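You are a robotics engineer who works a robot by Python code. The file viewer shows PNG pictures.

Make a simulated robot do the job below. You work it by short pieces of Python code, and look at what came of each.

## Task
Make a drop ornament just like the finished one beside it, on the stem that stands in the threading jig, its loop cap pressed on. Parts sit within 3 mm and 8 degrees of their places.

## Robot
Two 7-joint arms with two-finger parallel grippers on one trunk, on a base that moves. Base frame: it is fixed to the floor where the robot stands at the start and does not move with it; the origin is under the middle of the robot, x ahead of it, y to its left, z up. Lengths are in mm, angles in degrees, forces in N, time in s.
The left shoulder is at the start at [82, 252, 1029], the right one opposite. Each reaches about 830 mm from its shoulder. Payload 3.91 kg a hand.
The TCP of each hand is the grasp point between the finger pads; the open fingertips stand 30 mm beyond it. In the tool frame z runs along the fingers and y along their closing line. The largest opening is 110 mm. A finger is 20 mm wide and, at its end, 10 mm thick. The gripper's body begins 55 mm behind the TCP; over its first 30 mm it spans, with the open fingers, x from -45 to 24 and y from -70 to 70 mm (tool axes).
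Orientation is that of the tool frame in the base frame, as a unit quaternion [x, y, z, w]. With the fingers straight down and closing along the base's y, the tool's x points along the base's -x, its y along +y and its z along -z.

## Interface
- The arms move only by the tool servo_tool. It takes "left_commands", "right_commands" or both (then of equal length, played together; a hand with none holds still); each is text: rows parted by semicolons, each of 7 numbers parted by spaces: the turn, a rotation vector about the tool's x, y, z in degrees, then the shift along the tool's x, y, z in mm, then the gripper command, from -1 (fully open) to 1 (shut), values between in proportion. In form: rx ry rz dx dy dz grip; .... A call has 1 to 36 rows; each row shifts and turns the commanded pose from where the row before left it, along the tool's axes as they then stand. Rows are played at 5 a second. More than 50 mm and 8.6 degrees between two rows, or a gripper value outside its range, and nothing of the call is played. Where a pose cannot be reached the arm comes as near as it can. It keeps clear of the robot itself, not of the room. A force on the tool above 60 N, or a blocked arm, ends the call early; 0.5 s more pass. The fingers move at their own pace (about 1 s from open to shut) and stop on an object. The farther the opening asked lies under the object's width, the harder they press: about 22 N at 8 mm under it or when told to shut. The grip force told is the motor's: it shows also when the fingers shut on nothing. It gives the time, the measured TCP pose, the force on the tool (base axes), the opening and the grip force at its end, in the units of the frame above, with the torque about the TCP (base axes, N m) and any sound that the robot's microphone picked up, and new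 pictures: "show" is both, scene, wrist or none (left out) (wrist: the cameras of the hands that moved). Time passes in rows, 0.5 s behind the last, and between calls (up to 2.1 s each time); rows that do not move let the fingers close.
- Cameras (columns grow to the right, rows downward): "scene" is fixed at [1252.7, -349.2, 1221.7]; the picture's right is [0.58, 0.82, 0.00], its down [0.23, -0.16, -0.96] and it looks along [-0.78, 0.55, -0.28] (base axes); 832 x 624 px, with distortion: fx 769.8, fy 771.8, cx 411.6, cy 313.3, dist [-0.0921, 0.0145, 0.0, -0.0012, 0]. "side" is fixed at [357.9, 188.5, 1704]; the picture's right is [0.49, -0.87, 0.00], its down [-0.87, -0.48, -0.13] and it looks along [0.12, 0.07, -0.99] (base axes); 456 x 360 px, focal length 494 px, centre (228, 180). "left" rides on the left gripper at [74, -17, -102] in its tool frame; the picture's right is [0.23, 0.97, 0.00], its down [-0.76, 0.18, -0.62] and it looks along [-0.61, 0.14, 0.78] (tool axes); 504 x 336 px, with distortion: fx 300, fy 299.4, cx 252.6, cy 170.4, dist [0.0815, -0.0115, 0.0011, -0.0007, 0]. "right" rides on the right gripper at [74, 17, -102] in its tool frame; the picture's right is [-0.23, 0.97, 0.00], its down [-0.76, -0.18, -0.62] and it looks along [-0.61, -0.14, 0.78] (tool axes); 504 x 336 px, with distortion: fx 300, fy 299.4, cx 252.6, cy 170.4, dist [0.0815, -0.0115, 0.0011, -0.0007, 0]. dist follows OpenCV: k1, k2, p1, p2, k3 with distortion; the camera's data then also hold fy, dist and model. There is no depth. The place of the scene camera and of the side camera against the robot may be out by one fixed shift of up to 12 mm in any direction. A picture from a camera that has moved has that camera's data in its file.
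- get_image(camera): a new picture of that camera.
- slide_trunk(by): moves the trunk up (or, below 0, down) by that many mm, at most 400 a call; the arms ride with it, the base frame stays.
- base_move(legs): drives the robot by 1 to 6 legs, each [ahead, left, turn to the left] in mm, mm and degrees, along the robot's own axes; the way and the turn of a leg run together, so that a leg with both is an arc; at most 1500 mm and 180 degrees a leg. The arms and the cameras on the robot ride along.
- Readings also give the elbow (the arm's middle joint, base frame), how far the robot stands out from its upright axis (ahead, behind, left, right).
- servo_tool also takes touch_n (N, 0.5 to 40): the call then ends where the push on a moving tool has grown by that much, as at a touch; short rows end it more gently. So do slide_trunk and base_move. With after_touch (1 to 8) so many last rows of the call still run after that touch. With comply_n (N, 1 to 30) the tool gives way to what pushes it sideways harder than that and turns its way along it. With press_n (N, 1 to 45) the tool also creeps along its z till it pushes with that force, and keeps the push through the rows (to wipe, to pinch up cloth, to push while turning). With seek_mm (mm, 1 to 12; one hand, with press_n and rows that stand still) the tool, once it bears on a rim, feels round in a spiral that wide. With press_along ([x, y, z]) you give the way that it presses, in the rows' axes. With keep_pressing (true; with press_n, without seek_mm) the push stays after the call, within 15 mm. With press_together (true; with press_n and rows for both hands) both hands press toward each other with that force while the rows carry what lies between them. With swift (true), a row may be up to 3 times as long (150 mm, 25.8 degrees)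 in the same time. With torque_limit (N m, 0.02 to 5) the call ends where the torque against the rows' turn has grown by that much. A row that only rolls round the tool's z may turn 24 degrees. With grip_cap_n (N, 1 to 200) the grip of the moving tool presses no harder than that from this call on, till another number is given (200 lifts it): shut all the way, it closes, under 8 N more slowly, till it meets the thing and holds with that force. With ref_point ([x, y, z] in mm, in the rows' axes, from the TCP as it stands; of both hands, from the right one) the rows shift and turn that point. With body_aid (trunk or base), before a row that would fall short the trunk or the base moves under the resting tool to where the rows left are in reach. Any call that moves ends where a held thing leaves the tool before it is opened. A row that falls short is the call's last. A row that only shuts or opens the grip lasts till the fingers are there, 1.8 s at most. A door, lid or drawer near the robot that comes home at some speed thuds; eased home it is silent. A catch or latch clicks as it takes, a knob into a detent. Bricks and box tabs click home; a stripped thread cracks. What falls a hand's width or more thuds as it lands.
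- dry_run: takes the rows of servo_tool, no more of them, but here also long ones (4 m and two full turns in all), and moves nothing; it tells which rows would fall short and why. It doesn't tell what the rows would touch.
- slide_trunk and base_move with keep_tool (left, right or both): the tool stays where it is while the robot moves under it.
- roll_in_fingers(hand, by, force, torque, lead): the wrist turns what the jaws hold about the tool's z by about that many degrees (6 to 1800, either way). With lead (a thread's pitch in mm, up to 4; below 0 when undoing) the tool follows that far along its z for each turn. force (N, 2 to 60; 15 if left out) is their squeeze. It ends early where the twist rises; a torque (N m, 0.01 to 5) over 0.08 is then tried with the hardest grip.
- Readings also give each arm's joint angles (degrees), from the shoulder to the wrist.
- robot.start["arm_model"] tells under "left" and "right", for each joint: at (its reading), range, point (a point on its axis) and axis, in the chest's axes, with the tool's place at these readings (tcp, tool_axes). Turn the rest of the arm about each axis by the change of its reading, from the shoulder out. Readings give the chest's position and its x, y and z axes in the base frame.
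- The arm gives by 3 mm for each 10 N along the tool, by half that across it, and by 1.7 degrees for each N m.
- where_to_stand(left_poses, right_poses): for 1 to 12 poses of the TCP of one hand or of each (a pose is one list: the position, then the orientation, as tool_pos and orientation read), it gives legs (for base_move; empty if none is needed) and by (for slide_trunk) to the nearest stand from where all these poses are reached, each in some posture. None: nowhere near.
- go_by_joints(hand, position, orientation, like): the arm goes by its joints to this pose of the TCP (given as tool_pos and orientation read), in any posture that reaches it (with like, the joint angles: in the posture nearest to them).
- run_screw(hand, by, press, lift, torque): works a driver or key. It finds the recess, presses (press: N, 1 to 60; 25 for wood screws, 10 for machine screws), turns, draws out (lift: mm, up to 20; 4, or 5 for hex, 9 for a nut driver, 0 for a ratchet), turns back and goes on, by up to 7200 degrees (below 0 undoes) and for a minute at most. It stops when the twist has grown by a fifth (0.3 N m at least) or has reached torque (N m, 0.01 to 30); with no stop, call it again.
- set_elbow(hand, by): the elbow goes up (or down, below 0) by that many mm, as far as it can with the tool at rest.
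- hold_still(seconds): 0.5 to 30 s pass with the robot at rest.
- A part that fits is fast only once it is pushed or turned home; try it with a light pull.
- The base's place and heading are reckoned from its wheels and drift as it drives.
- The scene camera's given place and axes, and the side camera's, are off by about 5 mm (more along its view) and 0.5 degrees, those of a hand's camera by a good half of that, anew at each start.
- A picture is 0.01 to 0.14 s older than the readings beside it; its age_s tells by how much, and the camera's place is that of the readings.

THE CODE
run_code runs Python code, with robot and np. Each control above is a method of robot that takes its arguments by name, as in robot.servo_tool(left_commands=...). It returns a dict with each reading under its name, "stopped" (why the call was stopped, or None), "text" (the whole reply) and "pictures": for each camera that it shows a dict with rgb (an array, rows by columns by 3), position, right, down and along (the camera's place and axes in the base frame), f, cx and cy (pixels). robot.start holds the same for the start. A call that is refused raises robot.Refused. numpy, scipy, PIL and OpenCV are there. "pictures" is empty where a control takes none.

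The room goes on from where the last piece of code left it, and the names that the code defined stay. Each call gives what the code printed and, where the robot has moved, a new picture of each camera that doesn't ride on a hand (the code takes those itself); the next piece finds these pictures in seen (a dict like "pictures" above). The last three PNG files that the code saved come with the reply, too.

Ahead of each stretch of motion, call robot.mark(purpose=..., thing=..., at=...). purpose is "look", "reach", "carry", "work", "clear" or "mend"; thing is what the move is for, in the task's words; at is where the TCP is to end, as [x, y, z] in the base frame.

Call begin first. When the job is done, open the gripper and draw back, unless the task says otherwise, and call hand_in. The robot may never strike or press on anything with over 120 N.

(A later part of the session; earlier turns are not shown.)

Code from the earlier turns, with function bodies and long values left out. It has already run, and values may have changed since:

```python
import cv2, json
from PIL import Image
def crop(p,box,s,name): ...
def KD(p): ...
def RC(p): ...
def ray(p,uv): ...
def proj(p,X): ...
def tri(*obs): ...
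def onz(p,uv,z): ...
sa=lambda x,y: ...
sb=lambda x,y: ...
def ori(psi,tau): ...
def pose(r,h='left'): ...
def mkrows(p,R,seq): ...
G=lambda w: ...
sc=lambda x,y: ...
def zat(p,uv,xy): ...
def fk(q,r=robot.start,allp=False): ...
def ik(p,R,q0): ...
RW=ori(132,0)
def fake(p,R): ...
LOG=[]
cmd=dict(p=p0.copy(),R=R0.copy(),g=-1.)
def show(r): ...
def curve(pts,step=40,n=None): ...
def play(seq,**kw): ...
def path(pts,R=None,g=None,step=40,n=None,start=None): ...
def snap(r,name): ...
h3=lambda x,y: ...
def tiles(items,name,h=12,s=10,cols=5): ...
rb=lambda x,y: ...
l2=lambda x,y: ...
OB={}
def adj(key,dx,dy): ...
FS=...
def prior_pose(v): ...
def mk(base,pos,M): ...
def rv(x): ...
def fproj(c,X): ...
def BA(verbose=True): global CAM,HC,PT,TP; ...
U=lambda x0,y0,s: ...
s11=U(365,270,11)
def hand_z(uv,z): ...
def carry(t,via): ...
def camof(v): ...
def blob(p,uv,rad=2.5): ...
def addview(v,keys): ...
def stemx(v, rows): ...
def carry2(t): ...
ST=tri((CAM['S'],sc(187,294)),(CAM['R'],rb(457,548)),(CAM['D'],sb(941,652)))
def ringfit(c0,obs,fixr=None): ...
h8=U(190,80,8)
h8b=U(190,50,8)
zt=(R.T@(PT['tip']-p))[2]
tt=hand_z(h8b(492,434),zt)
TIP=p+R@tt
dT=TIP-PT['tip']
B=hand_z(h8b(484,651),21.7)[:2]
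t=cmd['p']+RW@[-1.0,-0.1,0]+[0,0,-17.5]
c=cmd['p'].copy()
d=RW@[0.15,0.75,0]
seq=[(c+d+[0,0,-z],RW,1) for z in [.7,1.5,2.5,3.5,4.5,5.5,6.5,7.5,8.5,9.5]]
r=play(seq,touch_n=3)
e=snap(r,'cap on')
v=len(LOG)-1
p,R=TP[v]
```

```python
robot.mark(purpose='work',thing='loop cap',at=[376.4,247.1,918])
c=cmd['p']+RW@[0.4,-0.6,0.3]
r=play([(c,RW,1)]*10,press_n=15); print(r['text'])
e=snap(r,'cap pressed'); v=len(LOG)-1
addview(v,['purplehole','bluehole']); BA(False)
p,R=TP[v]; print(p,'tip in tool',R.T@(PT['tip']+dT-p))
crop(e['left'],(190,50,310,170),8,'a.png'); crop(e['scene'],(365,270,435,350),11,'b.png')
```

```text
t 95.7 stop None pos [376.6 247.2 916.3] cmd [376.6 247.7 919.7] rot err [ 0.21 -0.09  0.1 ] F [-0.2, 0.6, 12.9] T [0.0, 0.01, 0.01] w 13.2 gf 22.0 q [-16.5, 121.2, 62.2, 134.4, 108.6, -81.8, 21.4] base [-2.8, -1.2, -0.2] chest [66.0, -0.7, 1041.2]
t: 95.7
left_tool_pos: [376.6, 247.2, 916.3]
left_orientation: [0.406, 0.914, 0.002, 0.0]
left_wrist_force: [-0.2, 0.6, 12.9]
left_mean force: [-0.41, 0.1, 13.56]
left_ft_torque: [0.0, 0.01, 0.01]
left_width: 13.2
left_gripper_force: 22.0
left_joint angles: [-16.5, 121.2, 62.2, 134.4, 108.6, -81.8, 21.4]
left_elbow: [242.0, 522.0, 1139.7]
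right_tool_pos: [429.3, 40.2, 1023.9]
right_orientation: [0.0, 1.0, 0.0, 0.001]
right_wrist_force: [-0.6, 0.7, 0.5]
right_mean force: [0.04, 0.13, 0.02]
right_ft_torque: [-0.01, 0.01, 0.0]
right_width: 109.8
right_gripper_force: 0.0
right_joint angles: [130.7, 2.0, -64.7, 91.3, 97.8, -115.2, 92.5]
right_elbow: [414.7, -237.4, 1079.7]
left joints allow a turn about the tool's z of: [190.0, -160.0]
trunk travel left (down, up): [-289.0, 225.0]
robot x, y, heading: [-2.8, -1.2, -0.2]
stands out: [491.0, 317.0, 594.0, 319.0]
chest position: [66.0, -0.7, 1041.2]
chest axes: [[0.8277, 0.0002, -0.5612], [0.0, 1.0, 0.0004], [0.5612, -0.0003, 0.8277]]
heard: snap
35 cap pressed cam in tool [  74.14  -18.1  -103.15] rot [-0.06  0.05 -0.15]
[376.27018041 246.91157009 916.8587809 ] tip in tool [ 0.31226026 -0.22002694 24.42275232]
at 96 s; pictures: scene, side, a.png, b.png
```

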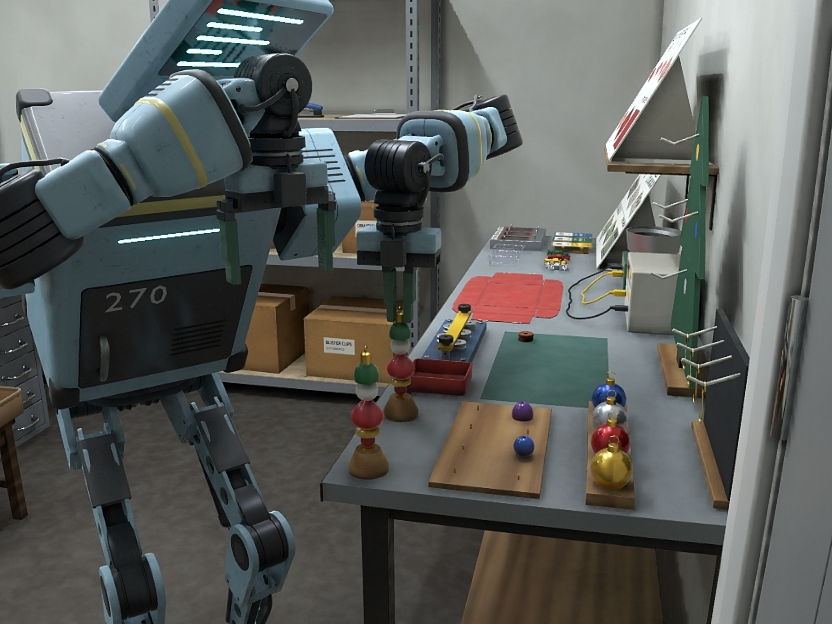

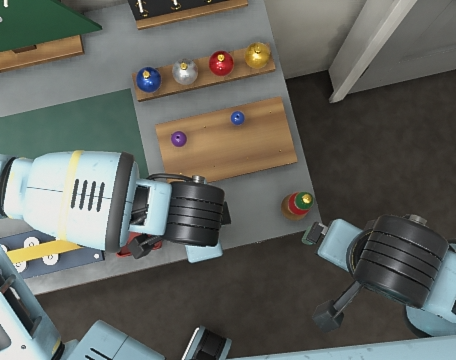

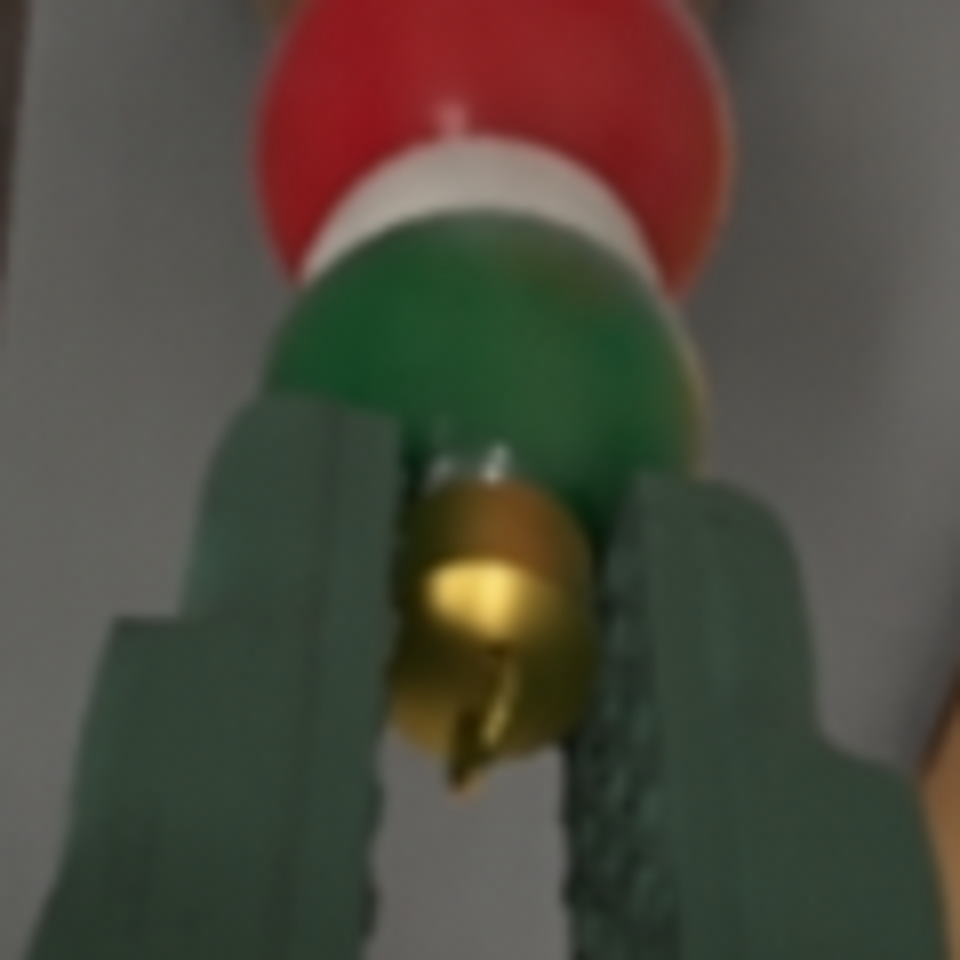

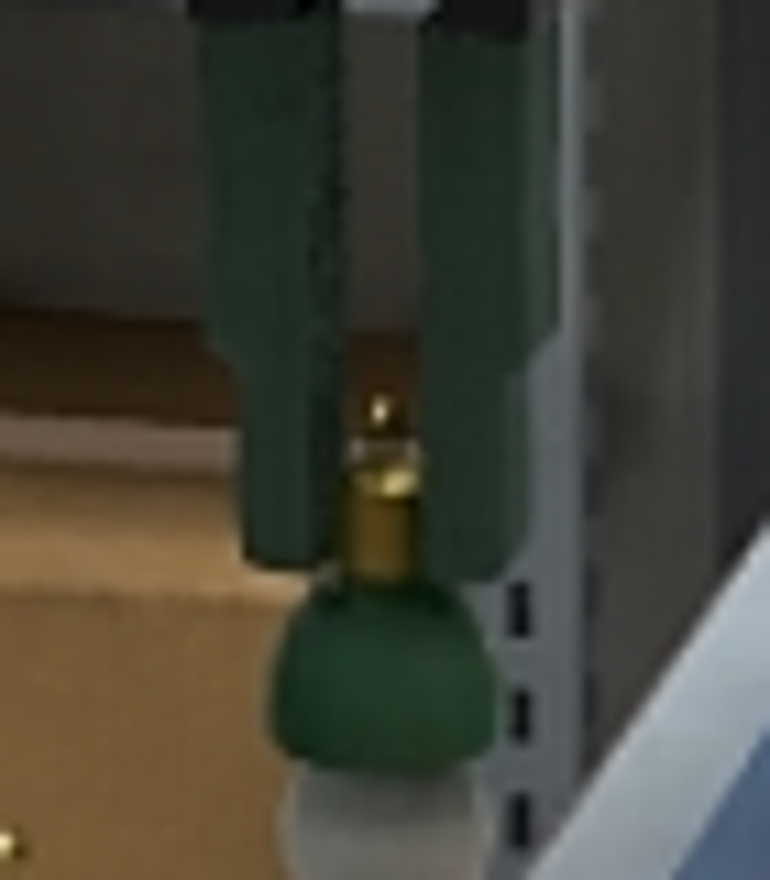

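```python
robot.mark(purpose='work',thing='loop cap',at=[376.4,247.1,921])
cmd['p']=np.array([376.6,247.7,916.7]); c=cmd['p'].copy()
r=play([(c+[0,0,z],RW,1) for z in (1,2,3,4,4,4)],touch_n=4); print([l for l in r['text'].split('\n') if 'mean' in l or 'heard' in l])
e=snap(r,'cap pull'); v=len(LOG)-1
a=[np.asarray(LOG[i]['scene']['rgb'])[295:425,372:430] for i in (34,35,v)]
crop(np.clip(np.hstack(a)*1.3,0,255),(0,0,174,130),7,'b.png'); crop(e['left'],(190,50,310,170),6,'a.png')
```

```text
t 96.6 stop stopped in row 2 (left hand): the force on the tool changed by as much as was asked; the commanded pose now lies on the row's line, as far along as the tool got pos [376.5 247.5 916.4] cmd [376.6 247.7 920.7] rot err [ 0.21 -0.09  0.1 ] F [0.4, 0.0, 0.1] T [-0.01, -0.03, 0.04] w 13.2 gf 21.6 q [-16.2, 121.2, 62.0, 134.6, 108.6, -81.7, 21.5] base [-2.8, -1.2, -0.2] chest [66.5, -0.4, 1041.2]
[]
36 cap pull cam in tool [  74.14  -18.1  -103.05] rot [-0.01  0.09 -0.17]
at 97 s; pictures: scene, side, b.png, a.png
```

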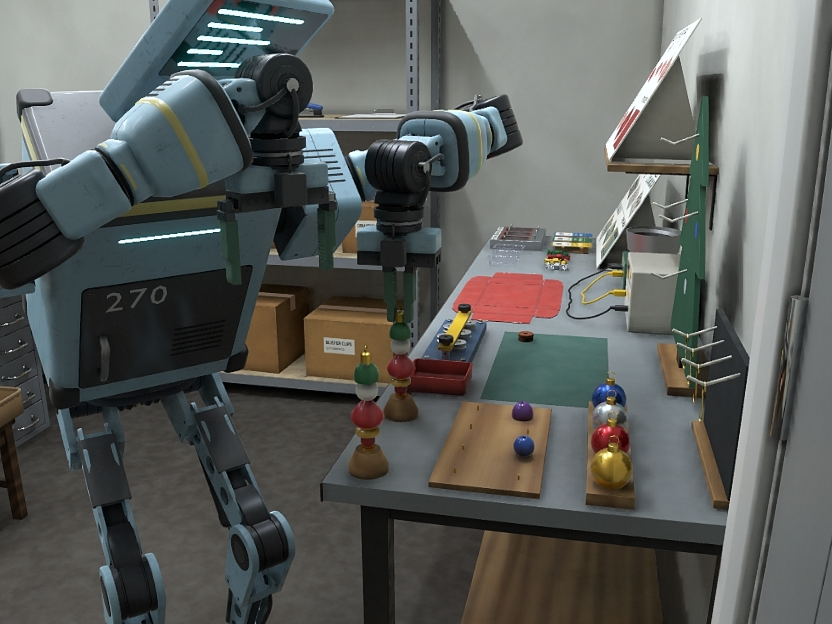

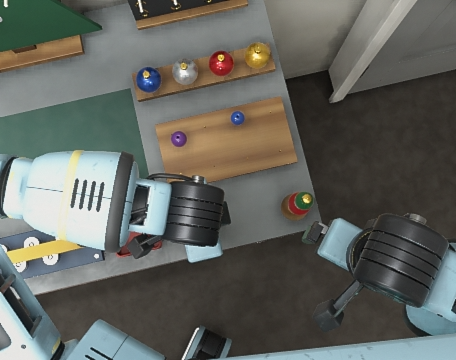

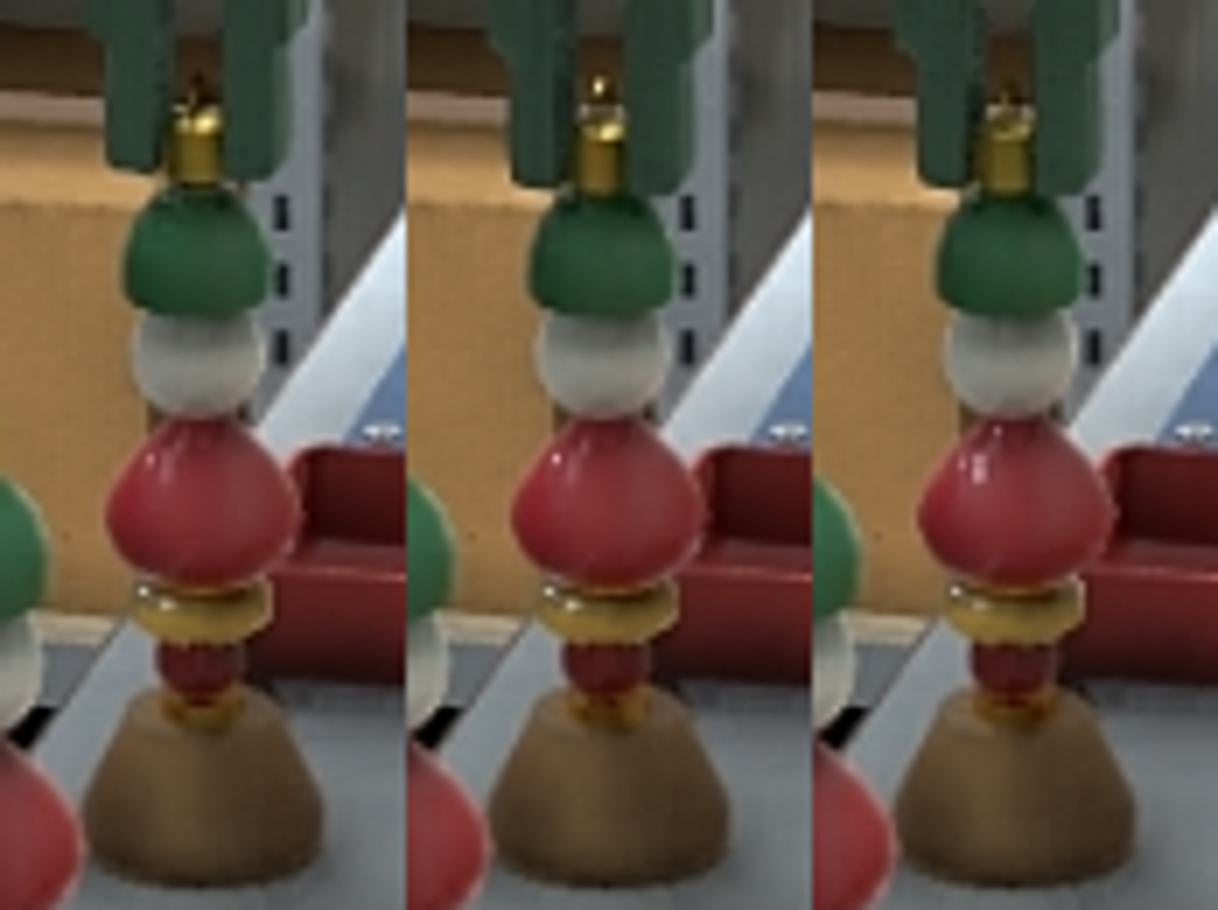

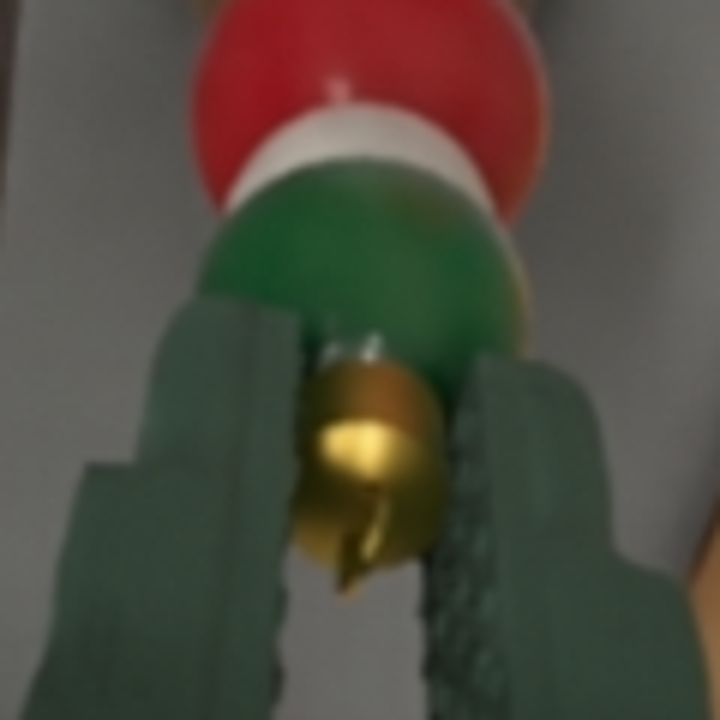

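```python
robot.mark(purpose='work',thing='loop cap',at=[376.4,247.1,921])
cmd['p']=np.array([376.6,247.7,916.7]); c=cmd['p'].copy()
r=play([(c+[0,0,z],RW,1) for z in (1,2,3,4,4,4)],touch_n=4); print([l for l in r['text'].split('\n') if 'mean' in l or 'heard' in l])
e=snap(r,'cap pull2'); v=len(LOG)-1
a=[np.asarray(LOG[i]['scene']['rgb'])[295:425,372:430] for i in (36,v)]
crop(np.clip(np.hstack(a)*1.3,0,255),(0,0,116,130),7,'b.png'); crop(e['left'],(190,50,310,170),6,'a.png')
```

```text
t 98.0 stop None pos [376.1 247.9 921.3] cmd [376.6 247.7 920.7] rot err [ 0.21 -0.09  0.1 ] F [-0.4, -0.6, -0.5] T [-0.01, -0.02, -0.02] w 13.2 gf 21.7 q [-15.7, 121.1, 62.2, 134.3, 109.3, -82.1, 21.1] base [-2.8, -1.2, -0.2] chest [66.6, -0.3, 1041.2]
['left_mean force: [0.14, -0.78, -0.69]', 'right_mean force: [-0.27, -0.06, 0.29]']
37 cap pull2 cam in tool [  73.82  -17.31 -102.04] rot [-0.11  0.08 -0.07]
at 98 s; pictures: scene, side, b.png, a.png
```

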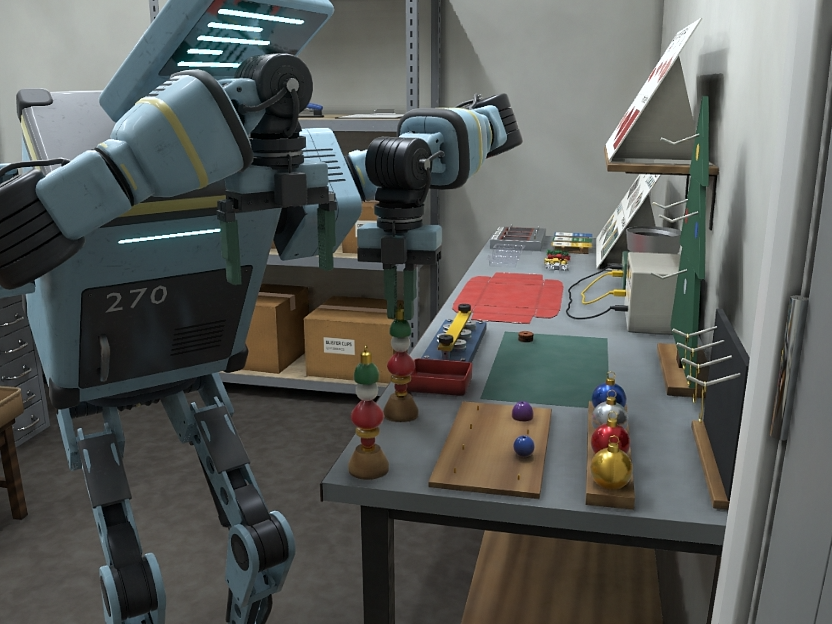

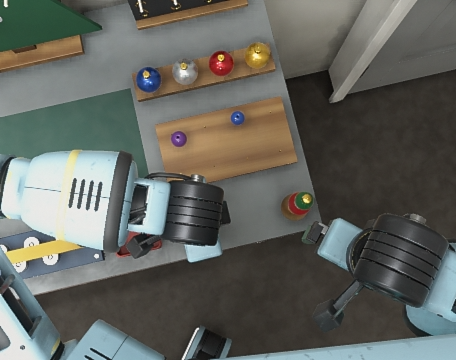

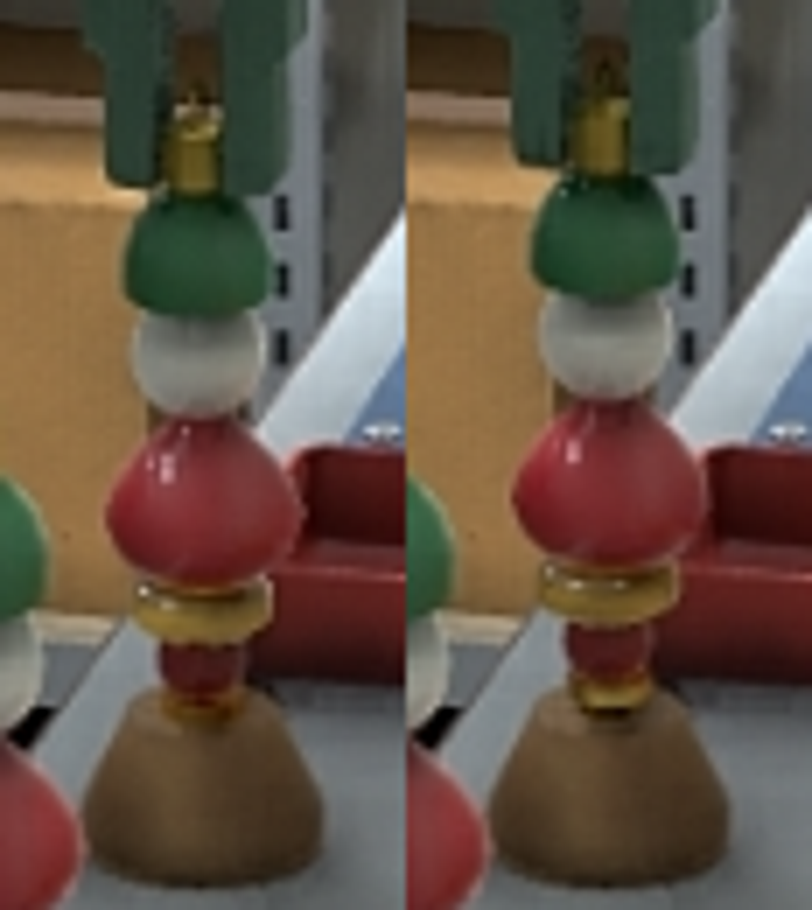

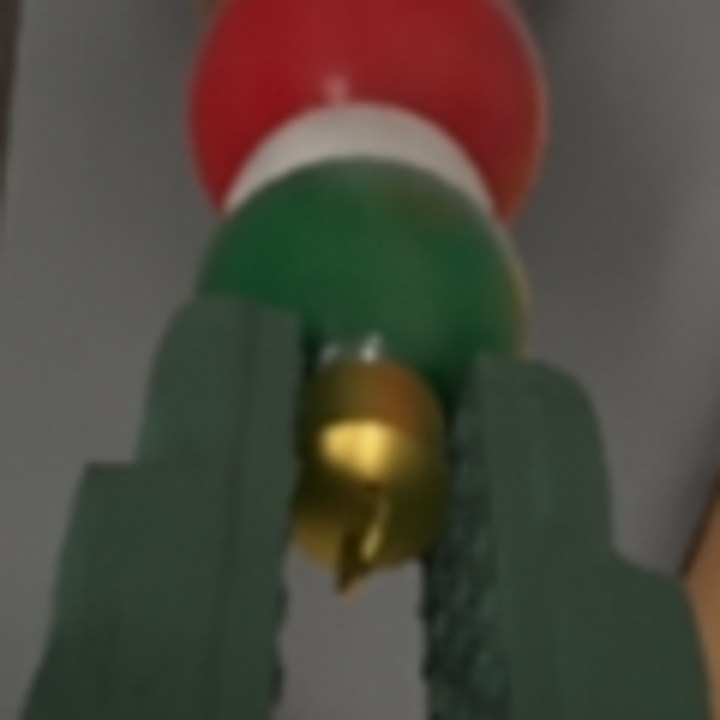

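```python
robot.mark(purpose='work',thing='drop ornament',at=[376.4,247.1,916.4])
c=cmd['p'].copy()
r=play([(c+[0,0,-z],RW,1) for z in (1.2,2.4,3.6,4.6,4.6,4.6)],touch_n=4); print([l for l in r['text'].split('\n') if 'mean' in l or 'heard' in l])
e=snap(r,'seated'); v=len(LOG)-1
a=[np.asarray(LOG[i]['scene']['rgb'])[295:425,372:430] for i in (36,v)]
crop(np.clip(np.hstack(a)*1.3,0,255),(0,0,116,130),7,'b.png')
```

```text
t 99.4 stop None pos [377.1 248.4 917.9] cmd [376.6 247.7 916.1] rot err [ 0.21 -0.09  0.1 ] F [-0.3, 0.6, 1.2] T [-0.04, -0.02, -0.03] w 13.2 gf 21.7 q [-16.1, 121.2, 61.8, 134.5, 108.7, -81.6, 21.3] base [-2.8, -1.2, -0.2] chest [66.5, -0.3, 1041.2]
['left_mean force: [-0.08, 0.38, 1.41]', 'right_mean force: [-0.07, -0.19, 0.12]']
38 seated cam in tool [  73.97  -20.01 -101.15] rot [-0.01  0.23 -0.07]
at 99 s; pictures: scene, side, b.png
```

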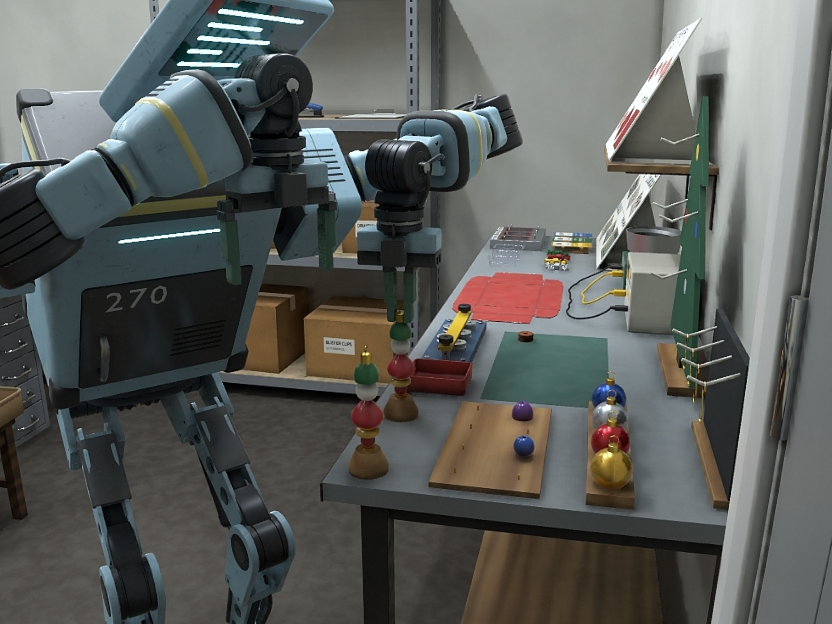

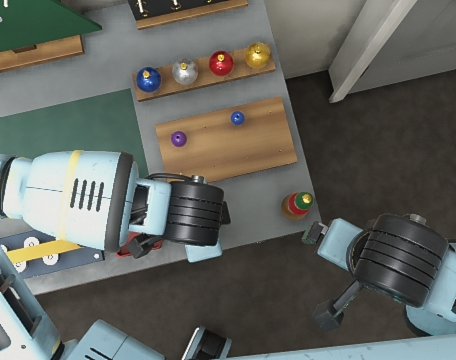

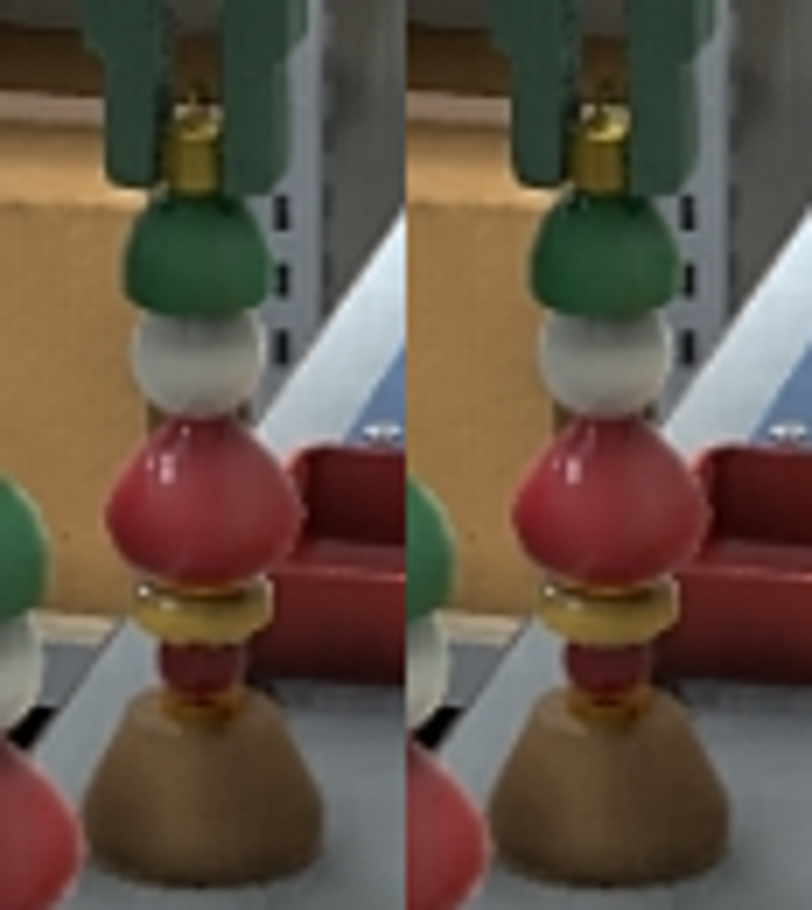

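```python
robot.mark(purpose='clear',thing='drop ornament',at=[376,310,1015])
c=cmd['p'].copy()
seq=[(c,RW,G(22)),(c,RW,G(36)),(c,RW,G(55)),(c+[0,0,2],RW,G(80))]+path([c+[0,0,75],[376,310,1015]],g=-1,start=c+[0,0,2],step=32)
r=play(seq); print([l for l in r['text'].split('\n') if 'heard' in l])
e=snap(r,'final')
def rect(img,xy):
    d=np.r_[xy,0]-np.r_[CAM['S']['position'][:2],0]; d/=np.linalg.norm(d); a=np.array([d[1],-d[0],0])
    zz,aa=np.meshgrid(np.arange(920,725,-.2),np.arange(-35,35,.2),indexing='ij')
    X=np.r_[xy,0]+aa[...,None]*a+zz[...,None]*np.array([0,0,1.]); uv=fproj(CAM['S'],X.reshape(-1,3)).reshape(*zz.shape,2).astype(np.float32)
    return cv2.remap(np.asarray(img,np.float32),uv[...,0],uv[...,1],cv2.INTER_CUBIC)
im=np.clip(np.hstack([rect(e['scene']['rgb'],ST[0][:2]),rect(e['scene']['rgb'],TIP[:2])])*1.3,0,255).astype(np.uint8)
im[::50,335:365]=255
Image.fromarray(im).save('a.png'); crop(e['left'],(0,0,504,260),3,'b.png')
```

```text
t 102.7 stop None pos [ 376.   309.2 1013.3] cmd [ 376.  310. 1015.] rot err [ 0.1  -0.05 -0.01] F [0.2, 0.9, -0.3] T [0.0, 0.01, 0.01] w 109.9 gf 0.0 q [-4.4, 112.8, 66.4, 125.7, 119.3, -99.0, 8.9] base [-2.8, -1.2, -0.2] chest [64.6, -0.1, 1038.8]
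[]
39 final cam in tool [  75.88  -18.1  -102.77] rot [-0.    0.04  0.02]
at 103 s; pictures: scene, side, a.png, b.png
```

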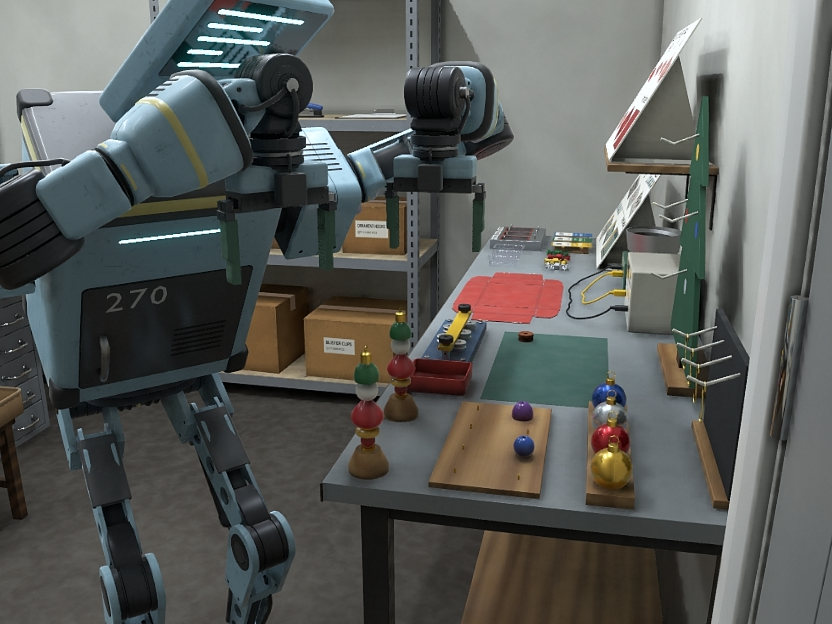

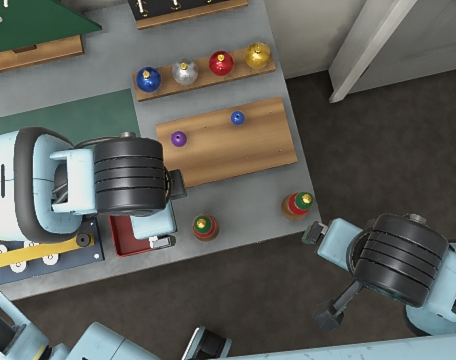

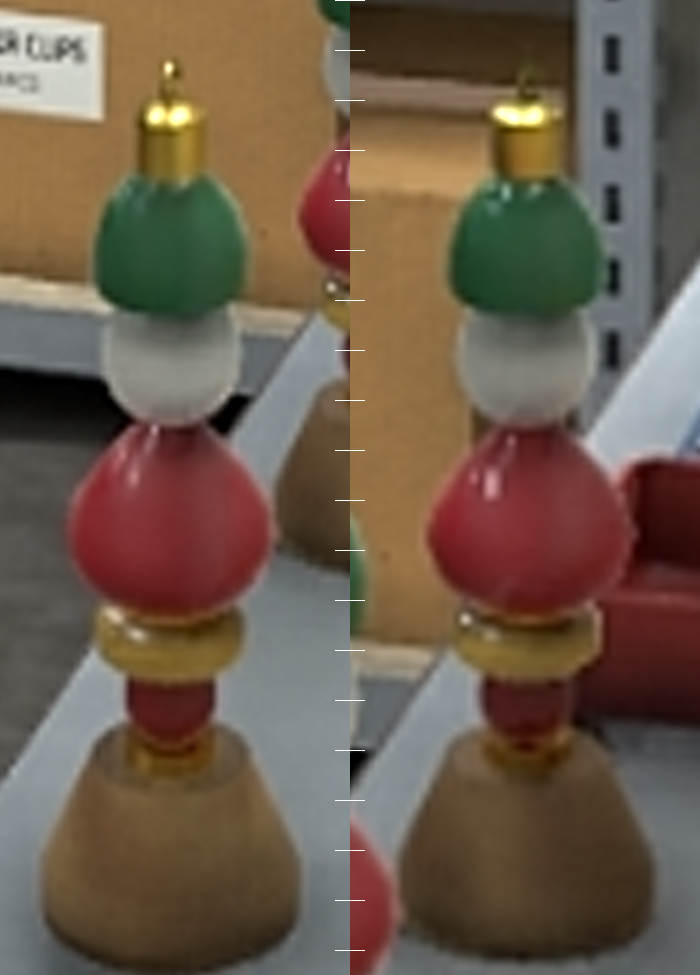

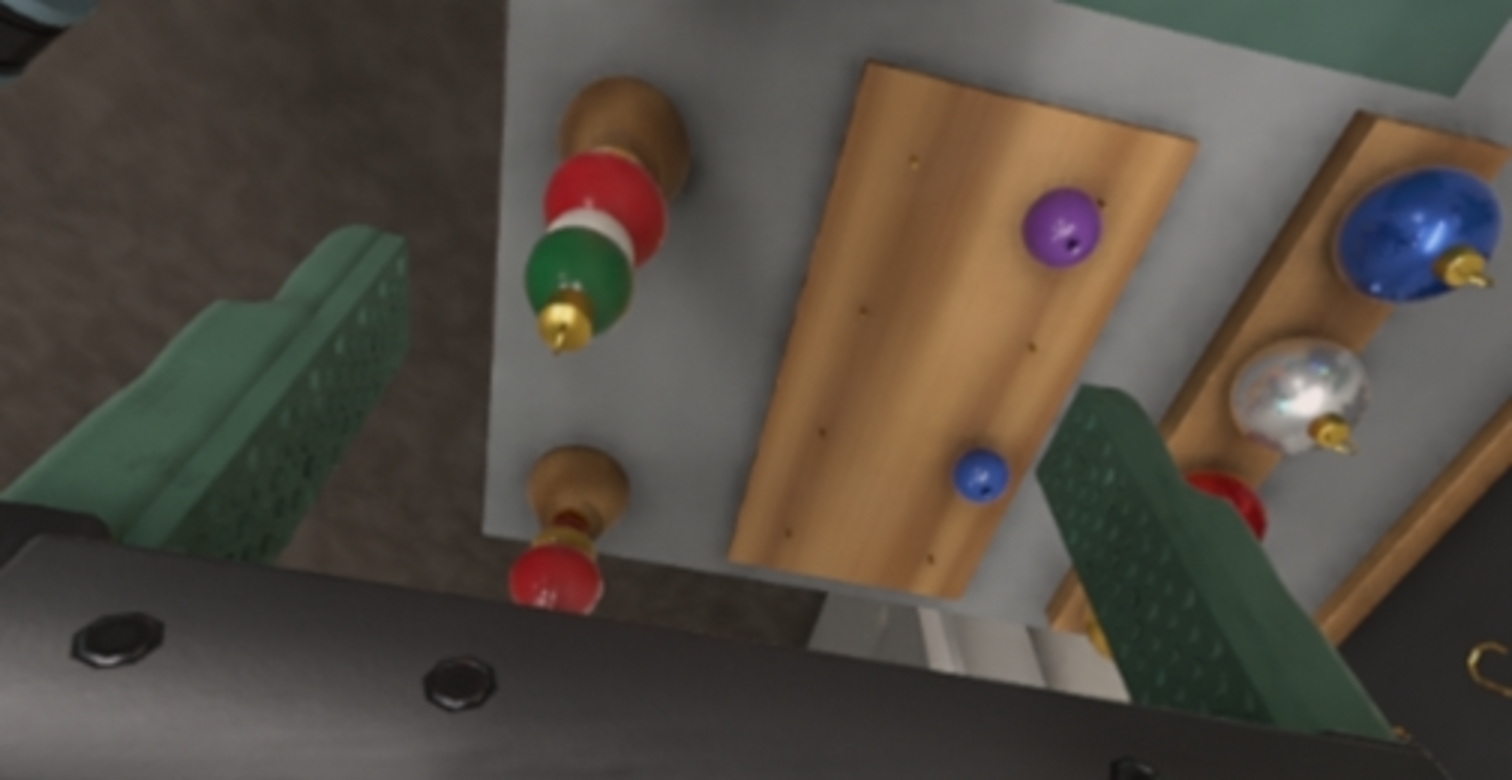

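Request:
hand_in()

```text
Handed in.
```

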